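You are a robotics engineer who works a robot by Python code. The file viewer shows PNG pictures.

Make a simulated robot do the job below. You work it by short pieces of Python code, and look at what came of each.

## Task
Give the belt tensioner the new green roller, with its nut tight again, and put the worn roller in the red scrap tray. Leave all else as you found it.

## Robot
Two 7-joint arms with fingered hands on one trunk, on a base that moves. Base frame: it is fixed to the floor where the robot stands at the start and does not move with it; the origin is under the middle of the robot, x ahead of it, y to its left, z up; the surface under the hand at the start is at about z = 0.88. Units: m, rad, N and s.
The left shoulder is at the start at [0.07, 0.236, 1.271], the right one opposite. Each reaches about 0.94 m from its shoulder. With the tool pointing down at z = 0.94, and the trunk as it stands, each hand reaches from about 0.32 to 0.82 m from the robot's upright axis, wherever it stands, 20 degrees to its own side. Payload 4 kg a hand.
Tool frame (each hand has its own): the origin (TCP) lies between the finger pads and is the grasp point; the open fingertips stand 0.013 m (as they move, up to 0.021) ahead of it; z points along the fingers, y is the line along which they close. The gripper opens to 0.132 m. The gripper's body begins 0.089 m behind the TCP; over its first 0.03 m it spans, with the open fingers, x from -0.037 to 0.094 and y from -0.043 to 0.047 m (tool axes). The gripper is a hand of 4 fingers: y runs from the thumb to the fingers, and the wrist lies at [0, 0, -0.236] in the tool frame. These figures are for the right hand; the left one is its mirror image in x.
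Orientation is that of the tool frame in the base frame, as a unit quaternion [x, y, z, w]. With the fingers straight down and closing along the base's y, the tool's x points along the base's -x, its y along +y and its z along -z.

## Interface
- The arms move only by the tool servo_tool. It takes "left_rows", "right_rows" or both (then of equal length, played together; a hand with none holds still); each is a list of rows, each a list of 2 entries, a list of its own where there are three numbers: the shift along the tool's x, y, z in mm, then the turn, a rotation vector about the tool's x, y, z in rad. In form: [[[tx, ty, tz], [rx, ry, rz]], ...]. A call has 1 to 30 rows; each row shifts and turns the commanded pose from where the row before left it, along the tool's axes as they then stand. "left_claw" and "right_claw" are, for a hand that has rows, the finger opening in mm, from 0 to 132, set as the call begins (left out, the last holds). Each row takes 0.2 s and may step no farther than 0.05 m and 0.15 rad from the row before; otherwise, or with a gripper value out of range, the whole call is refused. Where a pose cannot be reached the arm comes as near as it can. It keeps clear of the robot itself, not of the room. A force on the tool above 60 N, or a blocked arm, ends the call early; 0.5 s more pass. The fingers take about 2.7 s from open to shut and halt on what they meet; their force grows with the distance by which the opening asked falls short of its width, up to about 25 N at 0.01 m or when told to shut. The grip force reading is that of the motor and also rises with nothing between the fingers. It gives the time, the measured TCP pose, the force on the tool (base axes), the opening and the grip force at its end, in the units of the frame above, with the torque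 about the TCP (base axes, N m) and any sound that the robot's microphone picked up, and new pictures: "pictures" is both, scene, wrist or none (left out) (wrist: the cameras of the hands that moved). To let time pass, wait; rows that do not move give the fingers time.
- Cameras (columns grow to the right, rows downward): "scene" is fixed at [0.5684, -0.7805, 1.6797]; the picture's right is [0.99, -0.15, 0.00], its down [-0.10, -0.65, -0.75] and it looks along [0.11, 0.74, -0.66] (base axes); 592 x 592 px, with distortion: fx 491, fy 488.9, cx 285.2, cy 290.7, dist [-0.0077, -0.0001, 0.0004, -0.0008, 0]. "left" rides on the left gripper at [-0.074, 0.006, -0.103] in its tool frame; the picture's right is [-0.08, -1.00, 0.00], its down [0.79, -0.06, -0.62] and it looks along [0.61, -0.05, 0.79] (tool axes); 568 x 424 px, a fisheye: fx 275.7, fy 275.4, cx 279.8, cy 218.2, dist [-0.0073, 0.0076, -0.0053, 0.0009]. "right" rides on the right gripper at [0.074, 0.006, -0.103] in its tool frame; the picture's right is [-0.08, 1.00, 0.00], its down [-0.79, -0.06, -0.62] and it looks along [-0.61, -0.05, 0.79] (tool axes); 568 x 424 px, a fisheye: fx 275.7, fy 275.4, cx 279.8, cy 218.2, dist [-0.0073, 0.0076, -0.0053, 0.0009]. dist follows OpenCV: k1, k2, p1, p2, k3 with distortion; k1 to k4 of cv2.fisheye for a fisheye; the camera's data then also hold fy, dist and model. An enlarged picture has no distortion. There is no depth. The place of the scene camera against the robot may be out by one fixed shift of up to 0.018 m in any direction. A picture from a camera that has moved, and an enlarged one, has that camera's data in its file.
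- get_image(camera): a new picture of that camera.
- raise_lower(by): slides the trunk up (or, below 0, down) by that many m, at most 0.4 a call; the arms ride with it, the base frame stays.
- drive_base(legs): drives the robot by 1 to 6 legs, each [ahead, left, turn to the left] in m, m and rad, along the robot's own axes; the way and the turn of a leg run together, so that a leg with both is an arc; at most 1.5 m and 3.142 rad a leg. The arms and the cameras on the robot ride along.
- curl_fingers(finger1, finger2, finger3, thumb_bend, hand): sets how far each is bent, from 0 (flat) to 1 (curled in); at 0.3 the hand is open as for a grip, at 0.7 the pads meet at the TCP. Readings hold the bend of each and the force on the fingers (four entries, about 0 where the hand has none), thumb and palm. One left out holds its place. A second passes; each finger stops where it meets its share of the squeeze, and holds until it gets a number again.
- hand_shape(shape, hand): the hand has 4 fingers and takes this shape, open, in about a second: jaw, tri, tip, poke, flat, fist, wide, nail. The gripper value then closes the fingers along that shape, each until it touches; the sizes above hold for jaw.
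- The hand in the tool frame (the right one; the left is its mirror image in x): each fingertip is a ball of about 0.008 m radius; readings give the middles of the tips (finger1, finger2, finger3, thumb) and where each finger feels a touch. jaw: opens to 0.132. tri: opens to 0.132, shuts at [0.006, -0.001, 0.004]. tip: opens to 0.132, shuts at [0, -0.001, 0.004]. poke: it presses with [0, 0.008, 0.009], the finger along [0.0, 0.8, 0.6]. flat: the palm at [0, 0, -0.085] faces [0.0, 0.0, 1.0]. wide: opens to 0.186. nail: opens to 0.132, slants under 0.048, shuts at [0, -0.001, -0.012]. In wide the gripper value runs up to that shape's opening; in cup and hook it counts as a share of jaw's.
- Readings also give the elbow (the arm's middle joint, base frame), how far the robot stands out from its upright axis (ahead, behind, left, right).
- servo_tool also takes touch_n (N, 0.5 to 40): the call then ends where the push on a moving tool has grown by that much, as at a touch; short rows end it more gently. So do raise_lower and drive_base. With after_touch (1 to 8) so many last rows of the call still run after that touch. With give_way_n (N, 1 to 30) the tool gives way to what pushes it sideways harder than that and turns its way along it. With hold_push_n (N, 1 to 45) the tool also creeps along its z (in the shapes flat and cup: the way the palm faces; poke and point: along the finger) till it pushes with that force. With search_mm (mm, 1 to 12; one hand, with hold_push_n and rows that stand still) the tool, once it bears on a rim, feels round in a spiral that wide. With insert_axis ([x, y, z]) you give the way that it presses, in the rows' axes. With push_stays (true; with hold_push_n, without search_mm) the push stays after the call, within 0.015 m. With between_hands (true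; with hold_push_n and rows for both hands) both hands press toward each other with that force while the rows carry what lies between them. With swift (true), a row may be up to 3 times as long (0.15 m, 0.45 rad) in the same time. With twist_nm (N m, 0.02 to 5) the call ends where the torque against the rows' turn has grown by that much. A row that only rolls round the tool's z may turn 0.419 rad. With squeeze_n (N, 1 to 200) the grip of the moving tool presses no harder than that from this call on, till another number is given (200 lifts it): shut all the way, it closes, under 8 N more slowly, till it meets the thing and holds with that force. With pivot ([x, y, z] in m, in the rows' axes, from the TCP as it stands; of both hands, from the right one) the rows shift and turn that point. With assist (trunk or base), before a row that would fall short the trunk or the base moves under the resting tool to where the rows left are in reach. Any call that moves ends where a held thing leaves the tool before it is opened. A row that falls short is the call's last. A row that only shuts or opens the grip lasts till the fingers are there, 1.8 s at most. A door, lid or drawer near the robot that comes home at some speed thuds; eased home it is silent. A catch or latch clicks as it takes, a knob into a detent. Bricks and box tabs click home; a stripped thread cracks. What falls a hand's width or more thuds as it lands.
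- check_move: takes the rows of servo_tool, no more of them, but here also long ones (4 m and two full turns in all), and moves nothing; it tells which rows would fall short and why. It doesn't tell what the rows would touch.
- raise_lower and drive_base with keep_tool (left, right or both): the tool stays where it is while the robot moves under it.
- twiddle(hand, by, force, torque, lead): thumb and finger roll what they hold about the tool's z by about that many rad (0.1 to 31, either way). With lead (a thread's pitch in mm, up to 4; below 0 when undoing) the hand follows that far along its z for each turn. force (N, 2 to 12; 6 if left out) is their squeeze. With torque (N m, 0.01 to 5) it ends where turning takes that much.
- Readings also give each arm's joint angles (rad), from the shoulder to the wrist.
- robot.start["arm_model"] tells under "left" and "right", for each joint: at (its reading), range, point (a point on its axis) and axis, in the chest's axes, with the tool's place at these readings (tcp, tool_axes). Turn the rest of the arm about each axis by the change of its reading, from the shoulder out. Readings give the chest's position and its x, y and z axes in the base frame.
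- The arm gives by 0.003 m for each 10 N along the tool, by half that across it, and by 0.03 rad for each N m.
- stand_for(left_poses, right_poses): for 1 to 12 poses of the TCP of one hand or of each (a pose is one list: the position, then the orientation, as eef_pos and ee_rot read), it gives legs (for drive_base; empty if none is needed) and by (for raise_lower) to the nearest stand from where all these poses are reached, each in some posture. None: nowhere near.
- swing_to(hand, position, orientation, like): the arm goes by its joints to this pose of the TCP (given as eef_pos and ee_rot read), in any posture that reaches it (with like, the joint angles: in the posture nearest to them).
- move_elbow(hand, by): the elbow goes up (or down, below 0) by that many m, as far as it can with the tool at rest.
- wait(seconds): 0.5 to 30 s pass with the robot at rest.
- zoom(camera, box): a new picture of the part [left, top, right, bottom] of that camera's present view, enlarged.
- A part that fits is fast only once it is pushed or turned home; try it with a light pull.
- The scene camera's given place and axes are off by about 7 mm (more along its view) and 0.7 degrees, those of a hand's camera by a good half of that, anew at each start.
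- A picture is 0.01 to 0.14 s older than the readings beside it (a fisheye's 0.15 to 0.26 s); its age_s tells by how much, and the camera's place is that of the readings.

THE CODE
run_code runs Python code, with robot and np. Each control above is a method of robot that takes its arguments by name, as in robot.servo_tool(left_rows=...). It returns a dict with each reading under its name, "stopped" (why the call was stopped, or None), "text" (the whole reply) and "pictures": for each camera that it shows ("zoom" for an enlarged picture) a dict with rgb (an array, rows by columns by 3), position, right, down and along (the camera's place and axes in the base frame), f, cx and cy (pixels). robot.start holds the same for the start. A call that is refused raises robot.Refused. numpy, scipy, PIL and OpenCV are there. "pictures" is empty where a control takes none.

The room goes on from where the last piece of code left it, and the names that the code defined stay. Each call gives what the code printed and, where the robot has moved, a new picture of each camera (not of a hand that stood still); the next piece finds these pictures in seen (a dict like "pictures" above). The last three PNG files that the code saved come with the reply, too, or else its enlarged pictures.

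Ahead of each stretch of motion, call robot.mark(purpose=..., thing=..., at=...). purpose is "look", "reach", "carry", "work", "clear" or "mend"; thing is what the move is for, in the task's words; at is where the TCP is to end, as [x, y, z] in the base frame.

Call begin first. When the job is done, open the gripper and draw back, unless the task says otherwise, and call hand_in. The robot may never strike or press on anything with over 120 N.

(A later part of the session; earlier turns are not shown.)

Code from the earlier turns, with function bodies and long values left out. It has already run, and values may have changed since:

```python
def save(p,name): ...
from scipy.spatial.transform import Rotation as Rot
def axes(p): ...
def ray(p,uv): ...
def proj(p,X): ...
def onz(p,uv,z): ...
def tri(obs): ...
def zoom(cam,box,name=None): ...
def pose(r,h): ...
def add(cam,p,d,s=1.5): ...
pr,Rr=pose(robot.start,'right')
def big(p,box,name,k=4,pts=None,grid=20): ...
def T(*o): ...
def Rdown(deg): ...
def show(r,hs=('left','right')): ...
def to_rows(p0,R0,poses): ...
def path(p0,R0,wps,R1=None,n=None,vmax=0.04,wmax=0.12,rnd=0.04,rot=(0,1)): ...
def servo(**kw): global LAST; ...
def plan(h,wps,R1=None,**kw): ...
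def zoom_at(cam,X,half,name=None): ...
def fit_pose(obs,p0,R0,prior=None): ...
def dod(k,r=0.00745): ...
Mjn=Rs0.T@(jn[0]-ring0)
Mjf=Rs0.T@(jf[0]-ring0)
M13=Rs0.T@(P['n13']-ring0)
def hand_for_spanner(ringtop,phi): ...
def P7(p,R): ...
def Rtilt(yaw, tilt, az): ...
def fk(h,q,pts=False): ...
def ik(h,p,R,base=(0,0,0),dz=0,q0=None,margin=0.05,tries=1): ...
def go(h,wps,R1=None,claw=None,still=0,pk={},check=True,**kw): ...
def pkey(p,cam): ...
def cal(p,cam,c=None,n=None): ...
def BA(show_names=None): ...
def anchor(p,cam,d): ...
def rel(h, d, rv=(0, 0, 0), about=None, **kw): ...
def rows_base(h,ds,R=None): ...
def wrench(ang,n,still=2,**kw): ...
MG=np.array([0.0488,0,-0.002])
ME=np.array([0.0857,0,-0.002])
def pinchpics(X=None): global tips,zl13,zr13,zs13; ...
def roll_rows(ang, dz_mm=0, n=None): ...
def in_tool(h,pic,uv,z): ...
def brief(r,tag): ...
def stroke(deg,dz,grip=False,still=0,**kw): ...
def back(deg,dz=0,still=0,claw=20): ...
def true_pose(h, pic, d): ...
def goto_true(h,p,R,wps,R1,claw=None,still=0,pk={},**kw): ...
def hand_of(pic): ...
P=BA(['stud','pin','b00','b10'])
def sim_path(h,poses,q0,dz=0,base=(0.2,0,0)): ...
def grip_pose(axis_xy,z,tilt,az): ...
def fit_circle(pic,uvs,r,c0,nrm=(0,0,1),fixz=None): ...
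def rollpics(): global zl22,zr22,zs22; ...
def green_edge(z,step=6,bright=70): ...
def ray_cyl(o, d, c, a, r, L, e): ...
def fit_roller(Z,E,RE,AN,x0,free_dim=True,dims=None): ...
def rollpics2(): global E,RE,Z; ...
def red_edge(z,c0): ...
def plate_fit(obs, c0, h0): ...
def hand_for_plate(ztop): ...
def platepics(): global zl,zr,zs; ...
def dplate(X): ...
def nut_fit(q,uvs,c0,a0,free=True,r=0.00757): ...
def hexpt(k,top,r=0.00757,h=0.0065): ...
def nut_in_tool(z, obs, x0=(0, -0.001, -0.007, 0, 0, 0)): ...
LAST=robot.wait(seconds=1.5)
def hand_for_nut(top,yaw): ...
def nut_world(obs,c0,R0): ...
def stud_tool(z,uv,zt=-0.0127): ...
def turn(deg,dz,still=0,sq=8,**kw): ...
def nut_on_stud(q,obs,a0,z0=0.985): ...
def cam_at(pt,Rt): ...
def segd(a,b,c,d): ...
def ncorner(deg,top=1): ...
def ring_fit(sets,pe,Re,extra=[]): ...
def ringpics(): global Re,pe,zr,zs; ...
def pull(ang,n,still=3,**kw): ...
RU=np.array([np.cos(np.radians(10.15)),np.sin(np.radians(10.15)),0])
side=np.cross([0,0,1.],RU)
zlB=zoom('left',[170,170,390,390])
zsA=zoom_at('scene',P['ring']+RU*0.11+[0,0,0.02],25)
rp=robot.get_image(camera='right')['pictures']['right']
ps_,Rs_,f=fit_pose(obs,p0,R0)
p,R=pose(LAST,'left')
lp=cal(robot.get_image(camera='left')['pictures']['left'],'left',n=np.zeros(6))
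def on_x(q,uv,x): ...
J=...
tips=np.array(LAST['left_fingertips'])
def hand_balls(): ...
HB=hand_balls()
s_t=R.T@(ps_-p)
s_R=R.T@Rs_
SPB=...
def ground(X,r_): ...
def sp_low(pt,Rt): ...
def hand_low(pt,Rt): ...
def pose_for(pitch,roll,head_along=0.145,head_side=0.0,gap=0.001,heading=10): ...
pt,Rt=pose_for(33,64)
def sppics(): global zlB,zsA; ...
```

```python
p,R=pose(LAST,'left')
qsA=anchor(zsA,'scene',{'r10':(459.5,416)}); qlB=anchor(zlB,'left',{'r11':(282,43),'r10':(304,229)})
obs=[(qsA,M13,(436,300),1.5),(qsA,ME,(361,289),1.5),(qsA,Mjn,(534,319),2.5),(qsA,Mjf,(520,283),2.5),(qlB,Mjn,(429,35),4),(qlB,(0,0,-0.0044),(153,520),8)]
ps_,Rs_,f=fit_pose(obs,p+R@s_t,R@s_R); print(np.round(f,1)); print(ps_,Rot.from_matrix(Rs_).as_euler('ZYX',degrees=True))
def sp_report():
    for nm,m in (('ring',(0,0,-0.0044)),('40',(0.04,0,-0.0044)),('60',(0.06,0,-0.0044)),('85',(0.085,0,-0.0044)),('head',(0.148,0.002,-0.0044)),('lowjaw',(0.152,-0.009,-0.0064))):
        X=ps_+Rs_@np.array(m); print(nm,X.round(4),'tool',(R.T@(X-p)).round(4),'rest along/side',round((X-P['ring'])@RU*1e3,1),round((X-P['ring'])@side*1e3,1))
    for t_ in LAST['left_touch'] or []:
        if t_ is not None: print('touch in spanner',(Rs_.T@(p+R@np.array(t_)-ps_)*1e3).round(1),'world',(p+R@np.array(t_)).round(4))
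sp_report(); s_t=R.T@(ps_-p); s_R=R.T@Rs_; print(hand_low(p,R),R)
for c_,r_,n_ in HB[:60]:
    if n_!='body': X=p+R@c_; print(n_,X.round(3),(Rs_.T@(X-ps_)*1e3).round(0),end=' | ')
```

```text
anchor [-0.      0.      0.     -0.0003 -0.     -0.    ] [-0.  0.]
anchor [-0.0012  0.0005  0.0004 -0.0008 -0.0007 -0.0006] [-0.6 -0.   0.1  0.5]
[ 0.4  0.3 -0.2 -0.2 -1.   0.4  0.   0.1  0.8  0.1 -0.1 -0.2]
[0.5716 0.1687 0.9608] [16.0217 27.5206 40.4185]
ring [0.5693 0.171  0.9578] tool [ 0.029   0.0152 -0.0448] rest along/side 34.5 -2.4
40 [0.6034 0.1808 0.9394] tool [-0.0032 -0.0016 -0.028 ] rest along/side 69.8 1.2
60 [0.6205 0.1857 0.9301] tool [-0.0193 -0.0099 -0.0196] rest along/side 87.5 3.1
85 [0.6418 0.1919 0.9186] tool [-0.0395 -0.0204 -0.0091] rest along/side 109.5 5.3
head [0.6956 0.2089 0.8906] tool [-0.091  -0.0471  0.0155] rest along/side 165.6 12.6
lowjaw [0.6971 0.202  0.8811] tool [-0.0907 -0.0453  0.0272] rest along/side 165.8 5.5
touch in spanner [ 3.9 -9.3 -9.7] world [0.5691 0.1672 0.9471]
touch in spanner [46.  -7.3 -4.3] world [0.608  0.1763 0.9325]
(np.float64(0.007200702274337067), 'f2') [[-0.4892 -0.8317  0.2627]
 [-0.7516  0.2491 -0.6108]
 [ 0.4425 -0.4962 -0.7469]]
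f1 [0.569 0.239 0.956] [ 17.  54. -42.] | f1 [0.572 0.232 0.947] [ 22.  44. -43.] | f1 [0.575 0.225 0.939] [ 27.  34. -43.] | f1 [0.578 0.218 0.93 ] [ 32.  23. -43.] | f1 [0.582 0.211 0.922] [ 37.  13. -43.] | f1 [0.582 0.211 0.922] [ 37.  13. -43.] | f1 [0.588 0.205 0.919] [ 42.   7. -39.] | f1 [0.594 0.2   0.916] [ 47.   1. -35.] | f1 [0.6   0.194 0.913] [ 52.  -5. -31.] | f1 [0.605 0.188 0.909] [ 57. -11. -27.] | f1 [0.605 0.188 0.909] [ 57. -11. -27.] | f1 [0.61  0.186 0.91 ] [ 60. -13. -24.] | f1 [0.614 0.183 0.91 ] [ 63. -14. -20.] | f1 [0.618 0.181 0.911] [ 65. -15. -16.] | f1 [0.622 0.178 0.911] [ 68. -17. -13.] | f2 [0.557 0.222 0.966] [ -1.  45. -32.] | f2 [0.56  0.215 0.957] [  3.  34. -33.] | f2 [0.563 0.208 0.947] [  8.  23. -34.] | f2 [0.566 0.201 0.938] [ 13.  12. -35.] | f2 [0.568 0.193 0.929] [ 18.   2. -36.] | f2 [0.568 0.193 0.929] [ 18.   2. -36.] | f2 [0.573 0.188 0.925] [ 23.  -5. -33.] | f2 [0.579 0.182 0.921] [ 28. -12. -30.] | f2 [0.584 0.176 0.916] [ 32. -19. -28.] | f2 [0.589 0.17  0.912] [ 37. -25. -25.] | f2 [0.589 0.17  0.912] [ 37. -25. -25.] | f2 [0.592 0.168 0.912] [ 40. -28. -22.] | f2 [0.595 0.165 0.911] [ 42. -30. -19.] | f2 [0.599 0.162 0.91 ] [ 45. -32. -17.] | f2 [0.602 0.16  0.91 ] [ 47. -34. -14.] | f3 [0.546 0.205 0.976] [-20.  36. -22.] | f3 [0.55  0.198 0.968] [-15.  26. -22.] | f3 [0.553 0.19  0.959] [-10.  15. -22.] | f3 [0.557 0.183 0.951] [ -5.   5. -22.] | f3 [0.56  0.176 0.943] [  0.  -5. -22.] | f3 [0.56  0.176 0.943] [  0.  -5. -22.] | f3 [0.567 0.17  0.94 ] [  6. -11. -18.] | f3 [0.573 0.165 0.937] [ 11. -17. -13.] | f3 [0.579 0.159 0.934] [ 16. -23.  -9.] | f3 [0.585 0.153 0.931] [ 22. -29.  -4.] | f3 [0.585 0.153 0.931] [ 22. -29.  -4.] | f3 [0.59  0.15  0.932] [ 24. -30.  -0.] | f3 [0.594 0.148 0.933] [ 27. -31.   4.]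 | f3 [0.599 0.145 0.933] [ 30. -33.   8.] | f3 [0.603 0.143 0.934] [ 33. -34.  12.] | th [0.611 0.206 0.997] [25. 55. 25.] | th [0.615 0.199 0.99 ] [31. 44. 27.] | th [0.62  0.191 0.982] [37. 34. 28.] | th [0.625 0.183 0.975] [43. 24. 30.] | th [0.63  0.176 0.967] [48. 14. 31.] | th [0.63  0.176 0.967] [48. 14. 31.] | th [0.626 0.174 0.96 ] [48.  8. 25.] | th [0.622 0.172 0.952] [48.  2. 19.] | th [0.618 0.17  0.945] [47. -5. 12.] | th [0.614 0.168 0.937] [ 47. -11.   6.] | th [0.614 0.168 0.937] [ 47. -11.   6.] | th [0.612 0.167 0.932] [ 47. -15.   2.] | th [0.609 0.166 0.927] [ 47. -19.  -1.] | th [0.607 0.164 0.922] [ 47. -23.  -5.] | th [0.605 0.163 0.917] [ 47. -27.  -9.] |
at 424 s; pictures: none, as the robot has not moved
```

```python
hd=ps_+Rs_@np.array([0.148,0.002,-0.0044]); Q=Rot.from_euler('z',9.0-16.0,degrees=True).as_matrix()
hd1=P['ring']+RU*0.148+side*0.004; hd1[2]=hd[2]
pt=hd1+Q@(p-hd)+[0,0,0.0004]; Rt=Q@R
pp=path(p,R,[pt],Rt,vmax=0.004,wmax=0.03); print(len(pp),[round(hand_low(*a_)[0],4) for a_ in pp],pt)
robot.mark(purpose='mend',thing='spanner',at=[float(x) for x in pt])
if min(hand_low(*a_)[0] for a_ in pp)>0.002:
    r=go('left',[pt],Rt,still=4,pk=dict(vmax=0.004,wmax=0.03),touch_n=5); sppics()
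```

```text
8 [np.float64(0.0072), np.float64(0.0072), np.float64(0.0065), np.float64(0.0065), np.float64(0.0055), np.float64(0.0049), np.float64(0.0048), np.float64(0.0049)] [0.587  0.1612 0.9195]
t 426.8 stopped: None
left [0.588  0.1611 0.9193] yaw 50.46 z [ 0.1872 -0.6365 -0.7483] F [-0.1, 0.5, 0.4] T [-0.03, -0.02, -0.01] w 0.0 gf 24.6 ff [0.0, 0.1, 0.3, 0.1, 0.0, 0.0]
   tips [[-0.0228, -0.0089, -0.0017], [0.0, 0.0095, 0.0092], [0.0246, -0.0126, -0.0006], [0.0002, 0.0025, 0.0014]] q [1.574, 1.365, -2.07, 2.332, -0.534, -0.012, -1.34]
   | left_mean force: [-0.14, 0.01, -0.26]
   | right_mean force: [-0.21, -0.09, 0.08]
   | left joints allow a turn about the tool's z of: [1.571, -4.363]
at 427 s; pictures: scene, left, a.png, b.png
```

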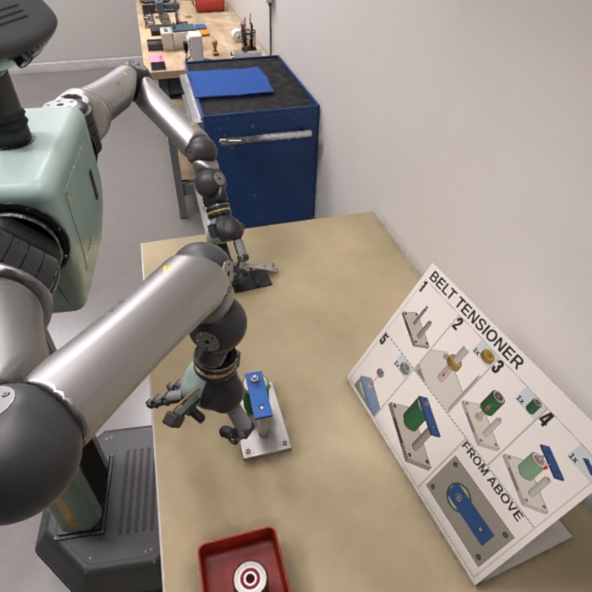

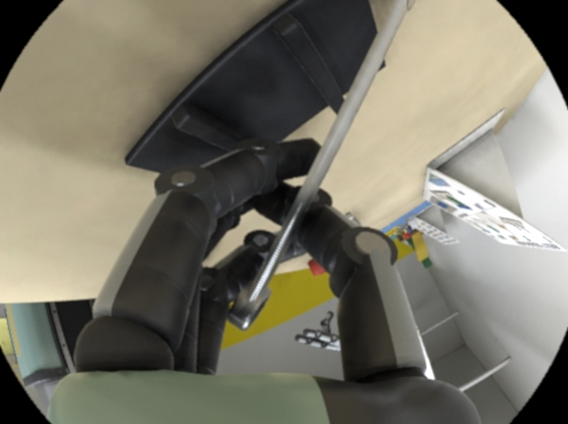

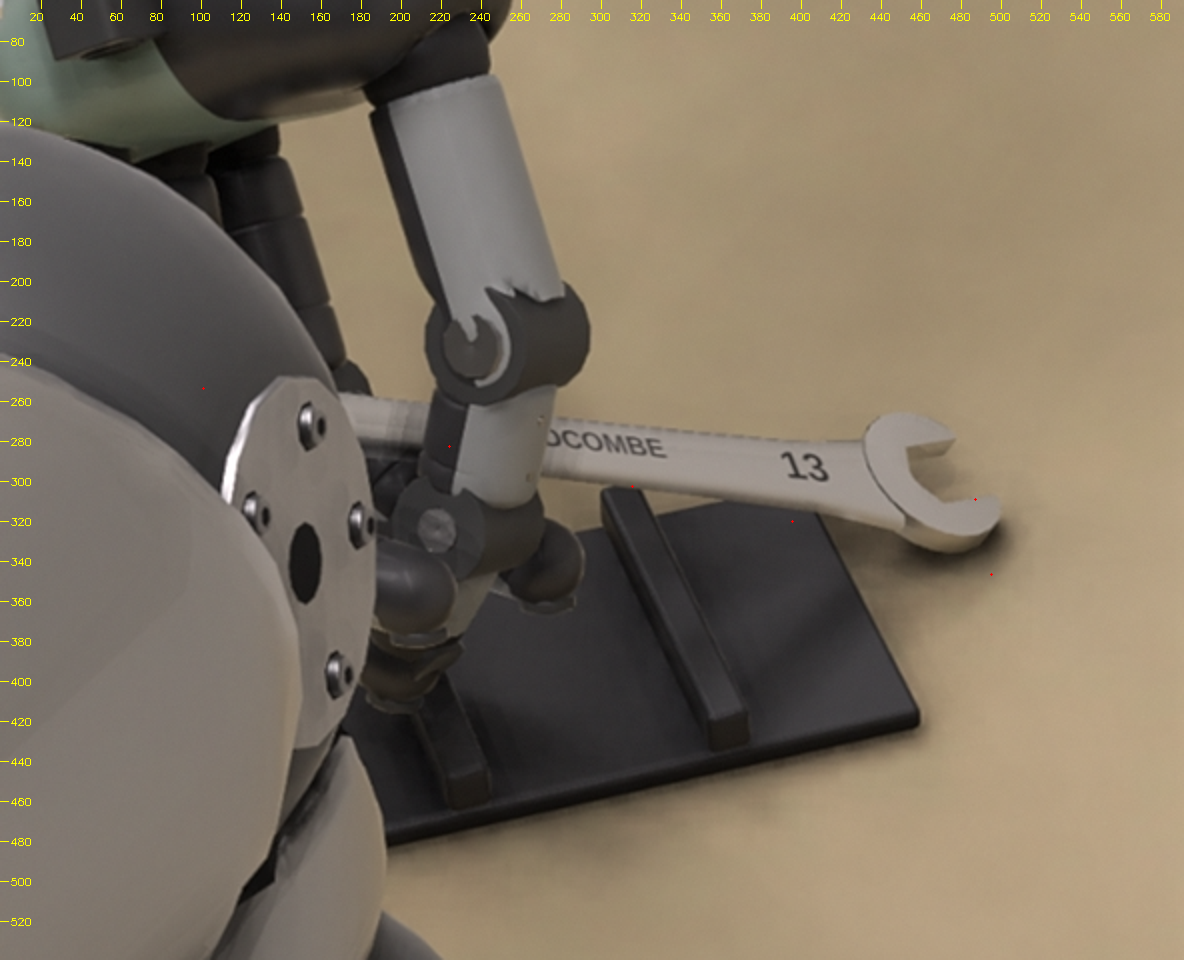

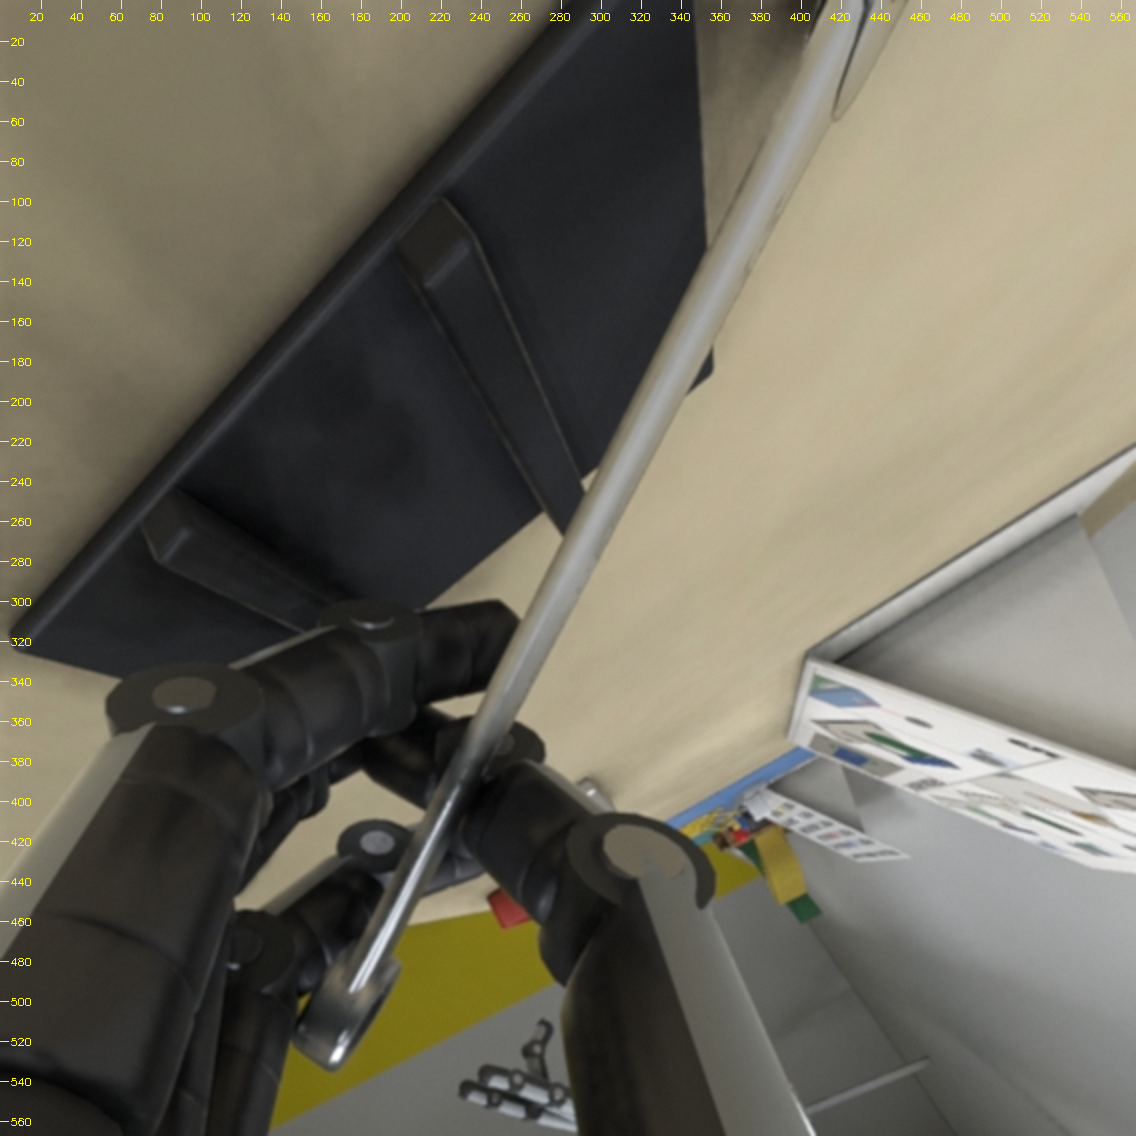

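```python
p,R=pose(LAST,'left')
qsA=anchor(zsA,'scene',{'r10':(459.5,416)}); qlB=cal(zlB,'left',n=np.zeros(6))
obs=[(qsA,M13,(402,292.5),1.5),(qsA,ME,(328.5,283.5),1.5),(qsA,Mjn,(497,309),2.5),(qsA,Mjf,(475,275),2.5),(qlB,(0,0,-0.0044),(173,503),6)]
ps_,Rs_,f=fit_pose(obs,p+R@s_t,R@s_R); print(np.round(f,1)); print(ps_,Rot.from_matrix(Rs_).as_euler('ZYX',degrees=True))
sp_report(); s_t=R.T@(ps_-p); s_R=R.T@Rs_; print(R)
tips=np.array(LAST['left_fingertips']); HB=hand_balls(); print(hand_low(p,R))
def rc(X): return np.array([(X-P['ring'])@RU,(X-P['ring'])@side,X[2]-0.88])*1e3
for i in range(4):
    print(HB[i*15][2],[rc(p+R@HB[i*15+j][0]).round(0).tolist() for j in (0,5,10,14)])
# finger joints at a wider opening, from the right hand's pictures earlier
rp=cal(robot.get_image(camera='right')['pictures']['right'],'right',n=np.zeros(6)); pr,Rr=pose(LAST,'right')
def on_xr(uv,x):
    o,d=ray(rp,uv); o=Rr.T@(o-pr); d=Rr.T@d; return (o+d*(x-o[0])/d[0]).round(4)
print('w68',on_xr((482,203),0.033),on_xr((424,153),0.032),'thumb',on_xr((113,277),0.012),on_xr((166,221),0.010))
print('w37',on_xr((461,197),0.033),on_xr((398,152),0.032),'thumb',on_xr((129,268),0.012),on_xr((190,215),0.010))
print('spare',on_xr((509,218),0.033),on_xr((508,174),0.032))
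```

```text
anchor [-0.      0.      0.     -0.0003 -0.     -0.    ] [-0.  0.]
[ 0.1 -0.1 -0.4 -0.1 -0.5 -0.4  0.8  0.6  0.6 -0.6]
[0.5616 0.1694 0.9613] [19.4618 27.5058 24.8627]
ring [0.5593 0.1706 0.9577] tool [ 0.027   0.0073 -0.0402] rest along/side 24.6 -1.1
40 [0.5927 0.1824 0.9393] tool [-0.0085 -0.0063 -0.0276] rest along/side 59.6 4.6
60 [0.6094 0.1883 0.93  ] tool [-0.0262 -0.0131 -0.0213] rest along/side 77.1 7.5
85 [0.6303 0.1957 0.9185] tool [-0.0484 -0.0216 -0.0135] rest along/side 99.0 11.1
head [0.6828 0.2161 0.8901] tool [-0.105  -0.0426  0.0045] rest along/side 154.2 22.0
lowjaw [0.6864 0.2077 0.8826] tool [-0.1046 -0.0446  0.0162] rest along/side 156.2 13.1
Traceback (most recent call last):
  File "code173", line 5, in <module>
    sp_report(); s_t=R.T@(ps_-p); s_R=R.T@Rs_; print(R)
    ~~~~~~~~~^^
  File "code171", line 8, in sp_report
    for t_ in LAST['left_touch'] or []:
              ~~~~^^^^^^^^^^^^^^
KeyError: 'left_touch'
at 427 s; pictures: none, as the robot has not moved
```

```python
s_t=R.T@(ps_-p); s_R=R.T@Rs_; print(R)
tips=np.array(LAST['left_fingertips']); HB=hand_balls(); print(hand_low(p,R))
def rc(X): return np.array([(X-P['ring'])@RU,(X-P['ring'])@side,X[2]-0.88])*1e3
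for i in range(4):
    print(HB[i*15][2],[rc(p+R@HB[i*15+j][0]).round(0).tolist() for j in (0,5,10,14)])
rp=cal(robot.get_image(camera='right')['pictures']['right'],'right',n=np.zeros(6)); pr,Rr=pose(LAST,'right')
def on_xr(uv,x):
    o,d=ray(rp,uv); o=Rr.T@(o-pr); d=Rr.T@d; return (o+d*(x-o[0])/d[0]).round(4)
print('w68',on_xr((482,203),0.033),on_xr((424,153),0.032),'thumb',on_xr((113,277),0.012),on_xr((166,221),0.010))
print('w37',on_xr((461,197),0.033),on_xr((398,152),0.032),'thumb',on_xr((129,268),0.012),on_xr((190,215),0.010))
print('spare',on_xr((509,218),0.033),on_xr((508,174),0.032))
print([rc(p+R[:,i]*0.1)-rc(p) for i in range(3)])
```

```text
[[-0.5701 -0.8     0.1872]
 [-0.6907  0.3433 -0.6365]
 [ 0.4449 -0.4921 -0.7483]]
(np.float64(0.004672864677675189), 'f1')
f1 [[36.0, 70.0, 76.0], [40.0, 39.0, 42.0], [56.0, 11.0, 30.0], [73.0, -5.0, 35.0]]
f2 [[20.0, 57.0, 86.0], [22.0, 26.0, 48.0], [33.0, -2.0, 29.0], [45.0, -17.0, 28.0]]
f3 [[5.0, 44.0, 96.0], [10.0, 12.0, 63.0], [27.0, -18.0, 51.0], [44.0, -35.0, 57.0]]
th [[67.0, 26.0, 118.0], [77.0, -8.0, 88.0], [59.0, -11.0, 57.0], [49.0, -15.0, 37.0]]
w68 [ 0.033   0.0559 -0.0497] [ 0.032   0.0523 -0.0162] thumb [ 0.012  -0.06   -0.0497] [ 0.01   -0.0497 -0.0175]
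w37 [ 0.033   0.0501 -0.0463] [ 0.032   0.0419 -0.0152] thumb [ 0.012  -0.0547 -0.0455] [ 0.01   -0.0395 -0.0146]
spare [ 0.033   0.0614 -0.057 ] [ 0.032   0.083  -0.0321]
[array([-68.2901, -57.9422,  44.4877]), array([-72.6944,  47.8906, -49.214 ]), array([  7.2102, -65.9484, -74.8253])]
at 428 s; pictures: none, as the robot has not moved
```

```python
d1=-RU*0.038+side*0.003; d2=-RU*0.030+side*0.026+[0,0,-0.011]
print(robot.check_move(left_rows=plan('left',[p+d1,p+d1+d2],None,vmax=0.006))['text'][:400])
robot.mark(purpose='mend',thing='spanner',at=[float(x) for x in p+d1+d2])
LAST=robot.curl_fingers(thumb_bend=0.4,hand='left'); show(LAST,('left',)); print(LAST['left_bend'])
p,R=pose(LAST,'left'); tips=np.array(LAST['left_fingertips']); HB=[b for b in hand_balls() if b[2]!='th']
pp=path(p,R,[p+d1],None,vmax=0.005); cl=[round(hand_low(*a_)[0],4) for a_ in pp]; print(cl)
if min(cl)>0.0015:
    r=go('left',[p+d1],None,still=3,pk=dict(vmax=0.005),touch_n=3)
sppics()
```

```text
every row is in reach
left fingertips at the last pose, as now bent (base frame): [[0.538, 0.191, 0.904], [0.51, 0.176, 0.897], [0.513, 0.158, 0.925], [0.514, 0.178, 0.905]]
t 429.4 stopped: None
left [0.588  0.1611 0.9193] yaw 50.46 z [ 0.1872 -0.6365 -0.7483] F [-0.2, 0.6, -0.4] T [0.0, 0.02, -0.01] w 0.0273 gf 0.4 ff [0.1, 0.1, 0.3, 0.2, 0.1, 0.0]
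   tips [[-0.0224, -0.0106, -0.001], [0.0001, -0.0144, -0.0022], [0.0246, -0.0126, -0.0006], [0.0002, -0.0437, 0.0065]] q [1.574, 1.365, -2.07, 2.332, -0.534, -0.012, -1.34]
   | left_mean force: [0.03, 0.06, 0.0]
   | right_mean force: [-0.26, 0.06, -0.15]
[0.78, 0.8, 0.79, 0.56]
[np.float64(0.0047), np.float64(0.0047), np.float64(0.0048), np.float64(0.0059), np.float64(0.0083), np.float64(0.0104), np.float64(0.0119), np.float64(0.0134), np.float64(0.0146), np.float64(0.0147)]
t 432.1 stopped: None
left [0.5514 0.1576 0.9195] yaw 50.37 z [ 0.1842 -0.6365 -0.749 ] F [0.1, 0.4, -0.1] T [0.02, 0.0, -0.01] w 0.0399 gf 0.2 ff [0.0, 0.2, 0.0, 0.0, 0.0, 0.1]
   tips [[-0.0224, -0.0106, -0.001], [0.0001, -0.0144, -0.0022], [0.0246, -0.0126, -0.0006], [0.0003, -0.0589, 0.0039]] q [1.539, 1.436, -2.08, 2.428, -0.531, -0.075, -1.374]
   | left_mean force: [0.16, 0.06, -0.3]
   | right_mean force: [-0.15, 0.21, -0.49]
   | left joints allow a turn about the tool's z of: [1.571, -4.363]
at 432 s; pictures: scene, left, a.png, b.png
```

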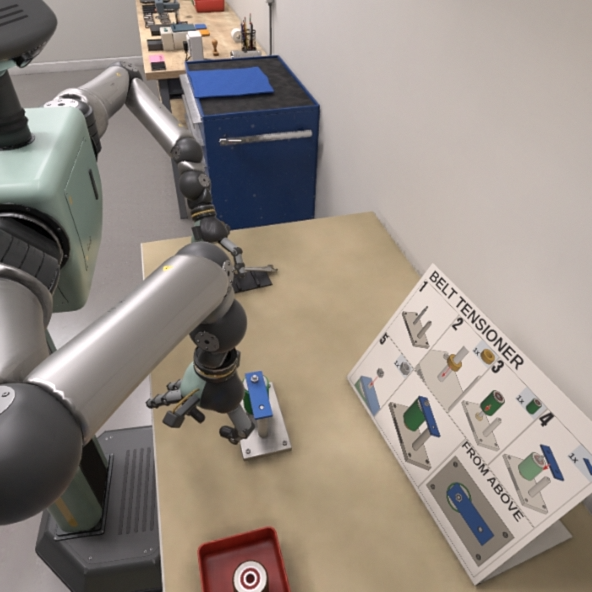

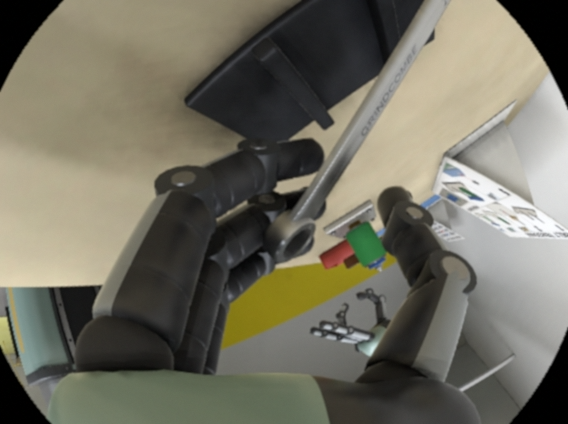

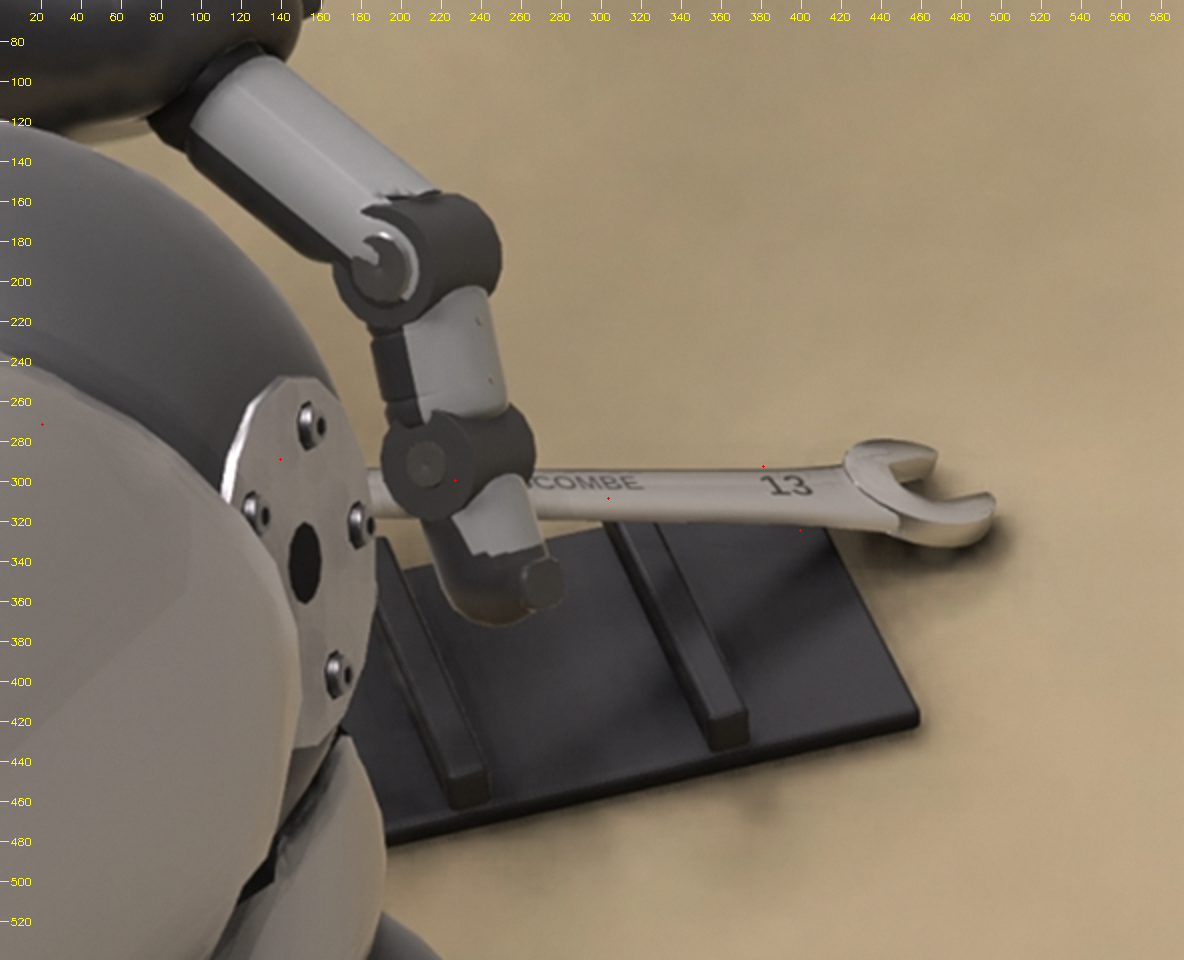

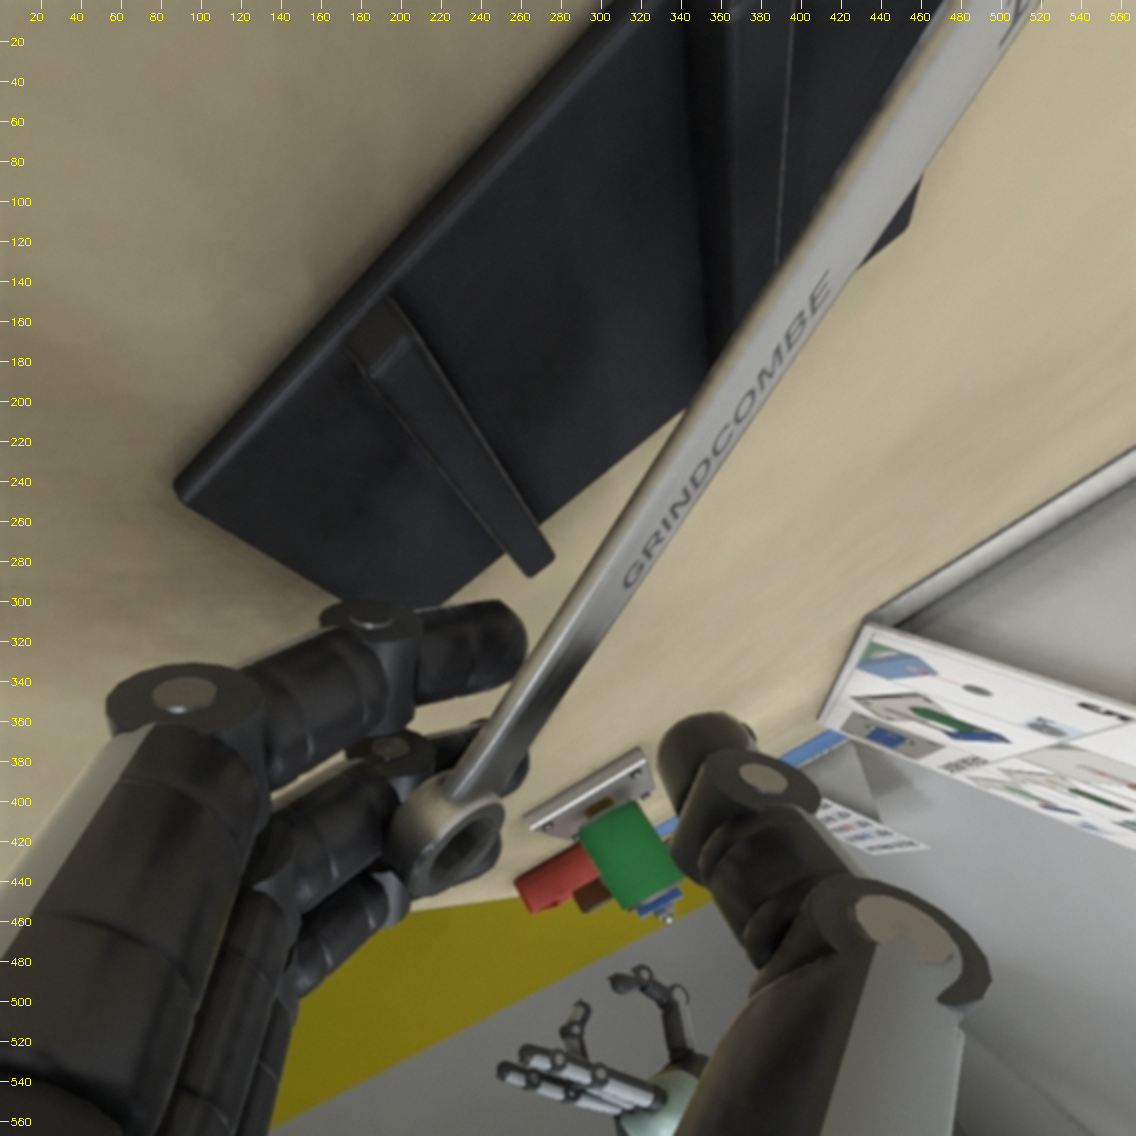

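```python
print([k for k in LAST.keys()])
sppics()
```

```text
['stopped', 'text', 't', 'left_eef_pos', 'left_ee_rot', 'left_wrist_force', 'left_mean force', 'left_torque', 'left_grip_width', 'left_gripper_force', 'left_shape', 'left_bend', 'left_finger forces', 'left_fingertips', 'left_joint angles', 'left_elbow', 'right_eef_pos', 'right_ee_rot', 'right_wrist_force', 'right_mean force', 'right_torque', 'right_grip_width', 'right_gripper_force', 'right_shape', 'right_bend', 'right_finger forces', 'right_fingertips', 'right_joint angles', 'right_elbow', "left joints allow a turn about the tool's z of", 'trunk travel left (down, up)', 'robot x, y, heading', 'stands out', 'chest position', 'chest axes', 'pictures']
at 432 s; pictures: a.png, b.png
```

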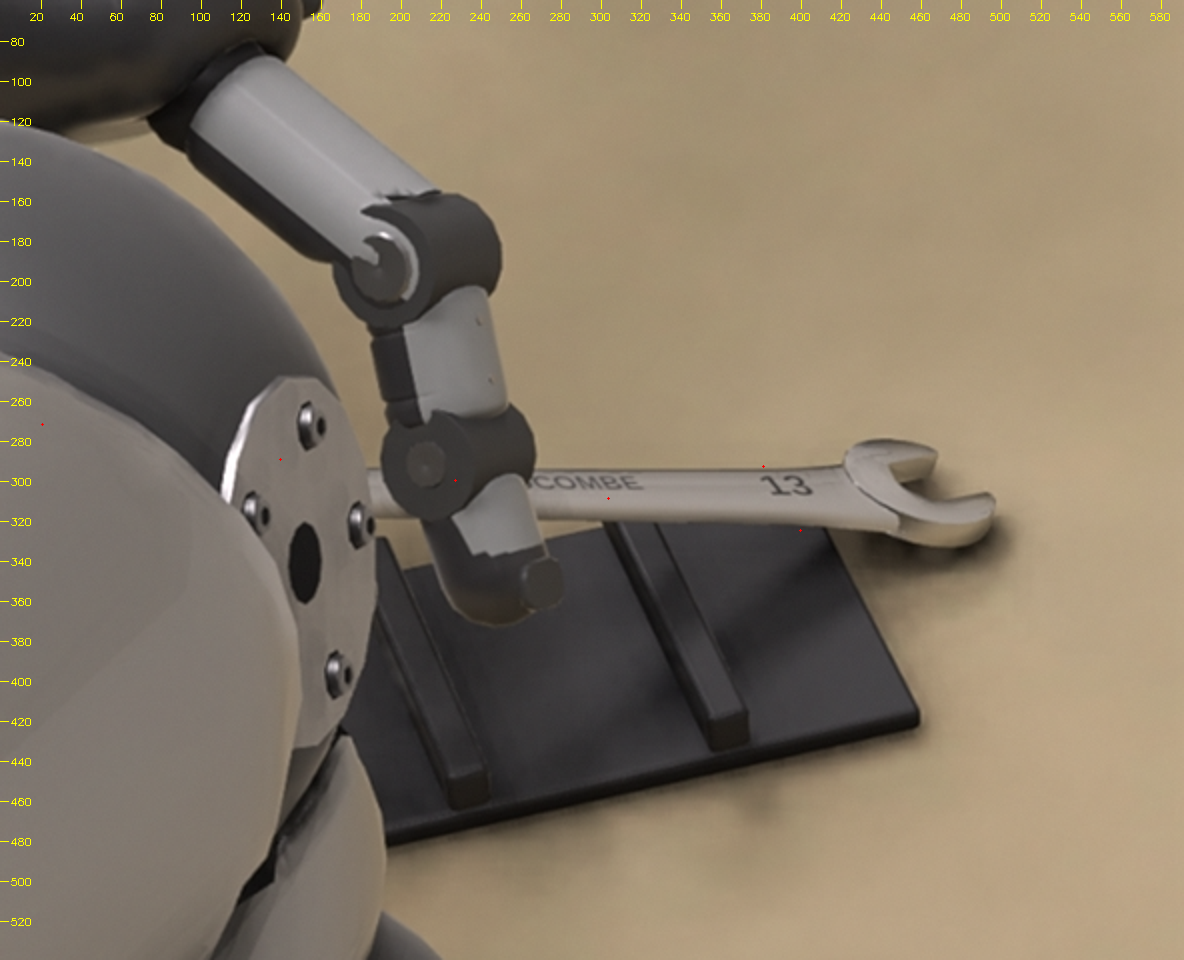

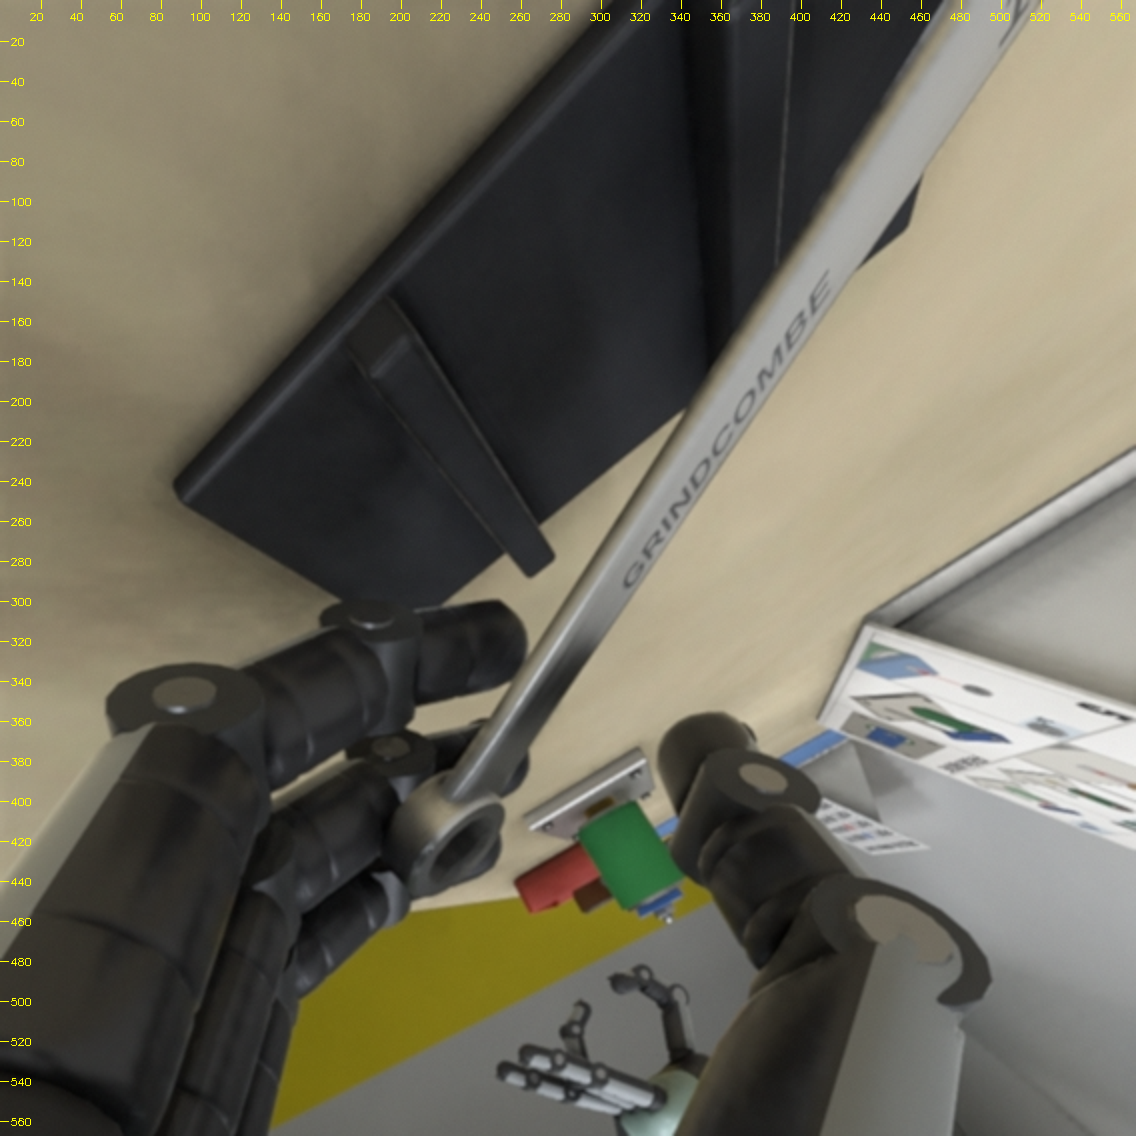

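```python
print(M13,ME,MG,Mjn,Mjf)
p,R=pose(LAST,'left')
cs=cal(zsA,'scene'); cl=cal(zlB,'left')
print('r10 check',rc(onz(cs,(459.5,416),0.8835)))
p0=p+R@s_t; R0=R@s_R
obs=[(cs,M13,np.array([393,302.]),1.5),(cs,ME,np.array([316,300.]),1.5),(cs,Mjn,np.array([495,308.]),2),(cs,Mjf,np.array([467,286.]),2),
     (cl,ME,np.array([406,147.]),3),(cl,MG,np.array([316,289.]),3),(cl,(0,0,0),np.array([232,424.]),3)]
ps_,Rs_,res=fit_pose(obs,p0,R0)
print(np.round(res,1))
print('ring',rc(ps_),'jaw n',rc(ps_+Rs_@Mjn),'jaw f',rc(ps_+Rs_@Mjf))
print('axes',np.round(Rs_,3)); print('heading',np.degrees(np.arctan2(Rs_[1,0],Rs_[0,0])),'pitch',np.degrees(np.arcsin(-Rs_[2,0])),'roll',np.degrees(np.arcsin(Rs_[2,1])))
s_t=R.T@(ps_-p); s_R=R.T@Rs_
print('ring in tool',s_t*1e3)
tips=np.array(LAST['left_fingertips']); print(tips)
for t in tips: print(rc(p+R@t))
print('TCP',rc(p)); print('R in rest coords',np.round(np.array([RU,side,[0,0,1]])@R,3))
print(LAST['left_finger forces'],LAST['left_bend'],LAST['left_joint angles'])
print(J)
```

```text
[ 0.1189  0.0001 -0.002 ] [ 0.0857  0.     -0.002 ] [ 0.0488  0.     -0.002 ] [ 0.1617 -0.0017 -0.0019] [ 0.158   0.0123 -0.003 ]
r10 check [136.1411 -33.16     3.5   ]
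[ 0.3  0.  -0.3  0.2 -1.  -0.4  0.6  0.2  0.3  0.5  0.1 -1.   0.   0.3]
ring [18.6115  2.9444 63.9043] jaw n [167.1443  22.5603   3.0439] jaw f [161.6692  35.9517   4.244 ]
axes [[ 0.884 -0.29   0.366]
 [ 0.292  0.955  0.051]
 [-0.365  0.062  0.929]]
heading 18.281631275274517 pitch 21.382539026671026 roll 3.5701817615281306
ring in tool [ -0.8116  -7.5115 -28.1484]
[[-0.0224 -0.0106 -0.001 ]
 [ 0.0001 -0.0144 -0.0022]
 [ 0.0246 -0.0126 -0.0006]
 [ 0.0003 -0.0589  0.0039]]
[37.4907 -3.9518 35.4676]
[ 24.7885 -17.997   48.2549]
[  6.8438 -32.3492  57.0897]
[ 57.4074 -43.5433  65.6011]
TCP [ 14.546  -12.4605  39.5   ]
R in rest coords [[-0.684 -0.727  0.069]
 [-0.578  0.481 -0.659]
 [ 0.446 -0.49  -0.749]]
[0.0, 0.2, 0.0, 0.0, 0.0, 0.1] [0.78, 0.8, 0.79, 0.42] [1.539, 1.436, -2.08, 2.428, -0.531, -0.075, -1.374]
{'f1 mid': array([-0.033 ,  0.0326, -0.039 ]), 'f1 dist': array([-0.032 ,  0.0134, -0.0096]), 'f1 base': array([-0.028 ,  0.0271, -0.0886]), 'th mid': array([-0.012 , -0.0388, -0.0389]), 'th dist': array([-0.01  , -0.0125, -0.0157])}
at 432 s; pictures: none, as the robot has not moved
```

```python
p,R=pose(LAST,'left')
print([np.round(proj(cl,p+R@J[k]),0) for k in ('f1 dist','f1 mid')])
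HB=hand_balls()
def D(a,s,z): return RU*a*1e-3+side*s*1e-3+np.array([0,0,z*1e-3])
for d in [(0,0,0),(-8,1,-8),(-16,2,-12),(-24,10,-15),(-34,28,-15),(-40,34,-15)]:
    rows=plan('left',[p+D(*d)+1e-6],None,n=3)
    cap=p+D(*d)+R@J['f1 dist']
    print(d,[np.round(hand_low(p+D(*d),R)[0]*1e3,1),hand_low(p+D(*d),R)[1]],'cap',np.round(rc(cap),1),round(ground(cap,0.0065)*1e3,1),robot.check_move(left_rows=rows)['text'][:200])
print(LAST['robot x, y, heading'],LAST['chest position'],LAST['trunk travel left (down, up)'],LAST['left_elbow'])
```

```text
[array([174., 307.]), array([ 81., 347.])]
(0, 0, 0) [np.float64(14.6), 'f1'] cap [26.  18.8 25.9] 15.9 every row is in reach
left fingertips at the last pose, as now bent (base frame): [[0.572, 0.17, 0.915], [0.562, 0.154, 0.928], [0.547, 0.138, 0.937], [0.599, 0.134, 0.946]]
(-8, 1, -8) [np.float64(7.3), 'f1'] cap [18.  19.8 17.9] 7.9 every row is in reach
left fingertips at the last pose, as now bent (base frame): [[0.564, 0.17, 0.907], [0.554, 0.153, 0.92], [0.539, 0.138, 0.929], [0.591, 0.134, 0.938]]
(-16, 2, -12) [np.float64(6.4), 'f1'] cap [10.  20.8 13.9] 5.5 every row is in reach
left fingertips at the last pose, as now bent (base frame): [[0.556, 0.169, 0.903], [0.546, 0.153, 0.916], [0.531, 0.137, 0.925], [0.583, 0.133, 0.934]]
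(-24, 10, -15) [np.float64(3.4), 'f1'] cap [ 2.  28.8 10.9] 4.4 every row is in reach
left fingertips at the last pose, as now bent (base frame): [[0.547, 0.176, 0.9], [0.537, 0.159, 0.913], [0.522, 0.144, 0.922], [0.573, 0.14, 0.931]]
(-34, 28, -15) [np.float64(3.4), 'f1'] cap [-8.  46.8 10.9] 4.4 every row is in reach
left fingertips at the last pose, as now bent (base frame): [[0.534, 0.192, 0.9], [0.523, 0.175, 0.913], [0.509, 0.16, 0.922], [0.56, 0.156, 0.931]]
(-40, 34, -15) [np.float64(3.4), 'f1'] cap [-14.   52.8  10.9] 4.4 every row is in reach
left fingertips at the last pose, as now bent (base frame): [[0.527, 0.197, 0.9], [0.516, 0.18, 0.913], [0.502, 0.164, 0.922], [0.553, 0.161, 0.931]]
[0.1999, -0.001, -0.0] [0.2033, 0.0001, 1.2766] [-0.757, 0.183] [0.3448, 0.5755, 1.2621]
at 432 s; pictures: scene
```

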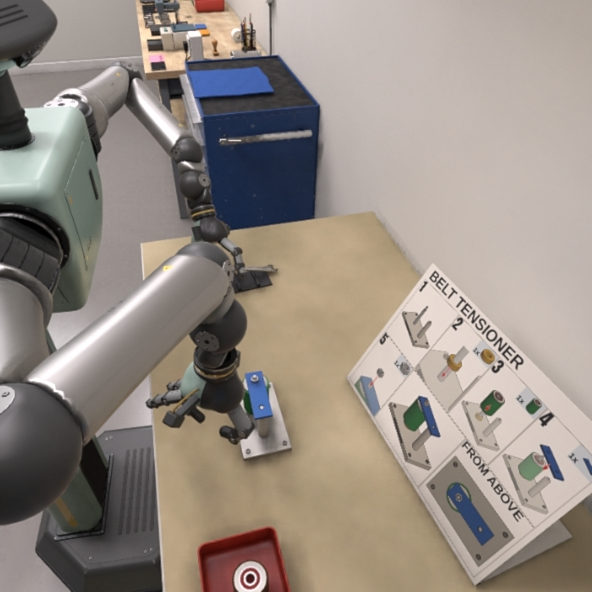

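```python
p,R=pose(LAST,'left'); pL0=p.copy()
robot.mark(purpose='mend',thing='spanner',at=[float(v) for v in p+D(-22,5,-14.5)])
r=go('left',[p+D(-8,1,-8),p+D(-16,2,-12),p+D(-22,5,-14.5)],pk=dict(vmax=0.004,rnd=0.006),touch_n=3)
print(LAST['left_finger forces'],LAST['stopped'])
sppics()
```

```text
t 434.4 stopped: None
left [0.5282 0.1584 0.9036] yaw 50.46 z [ 0.1872 -0.6365 -0.7483] F [-0.6, -0.1, -0.9] T [0.0, -0.01, -0.03] w 0.04 gf 0.0 ff [0.2, 0.1, 0.1, 0.1, 0.0, 0.0]
   tips [[-0.0224, -0.0106, -0.001], [0.0001, -0.0144, -0.0022], [0.0246, -0.0126, -0.0006], [-0.0006, -0.0588, 0.0034]] q [1.478, 1.47, -2.112, 2.454, -0.482, -0.117, -1.447]
   | left joints allow a turn about the tool's z of: [1.571, -4.363]
[0.2, 0.1, 0.1, 0.1, 0.0, 0.0] None
at 434 s; pictures: scene, left, a.png, b.png
```

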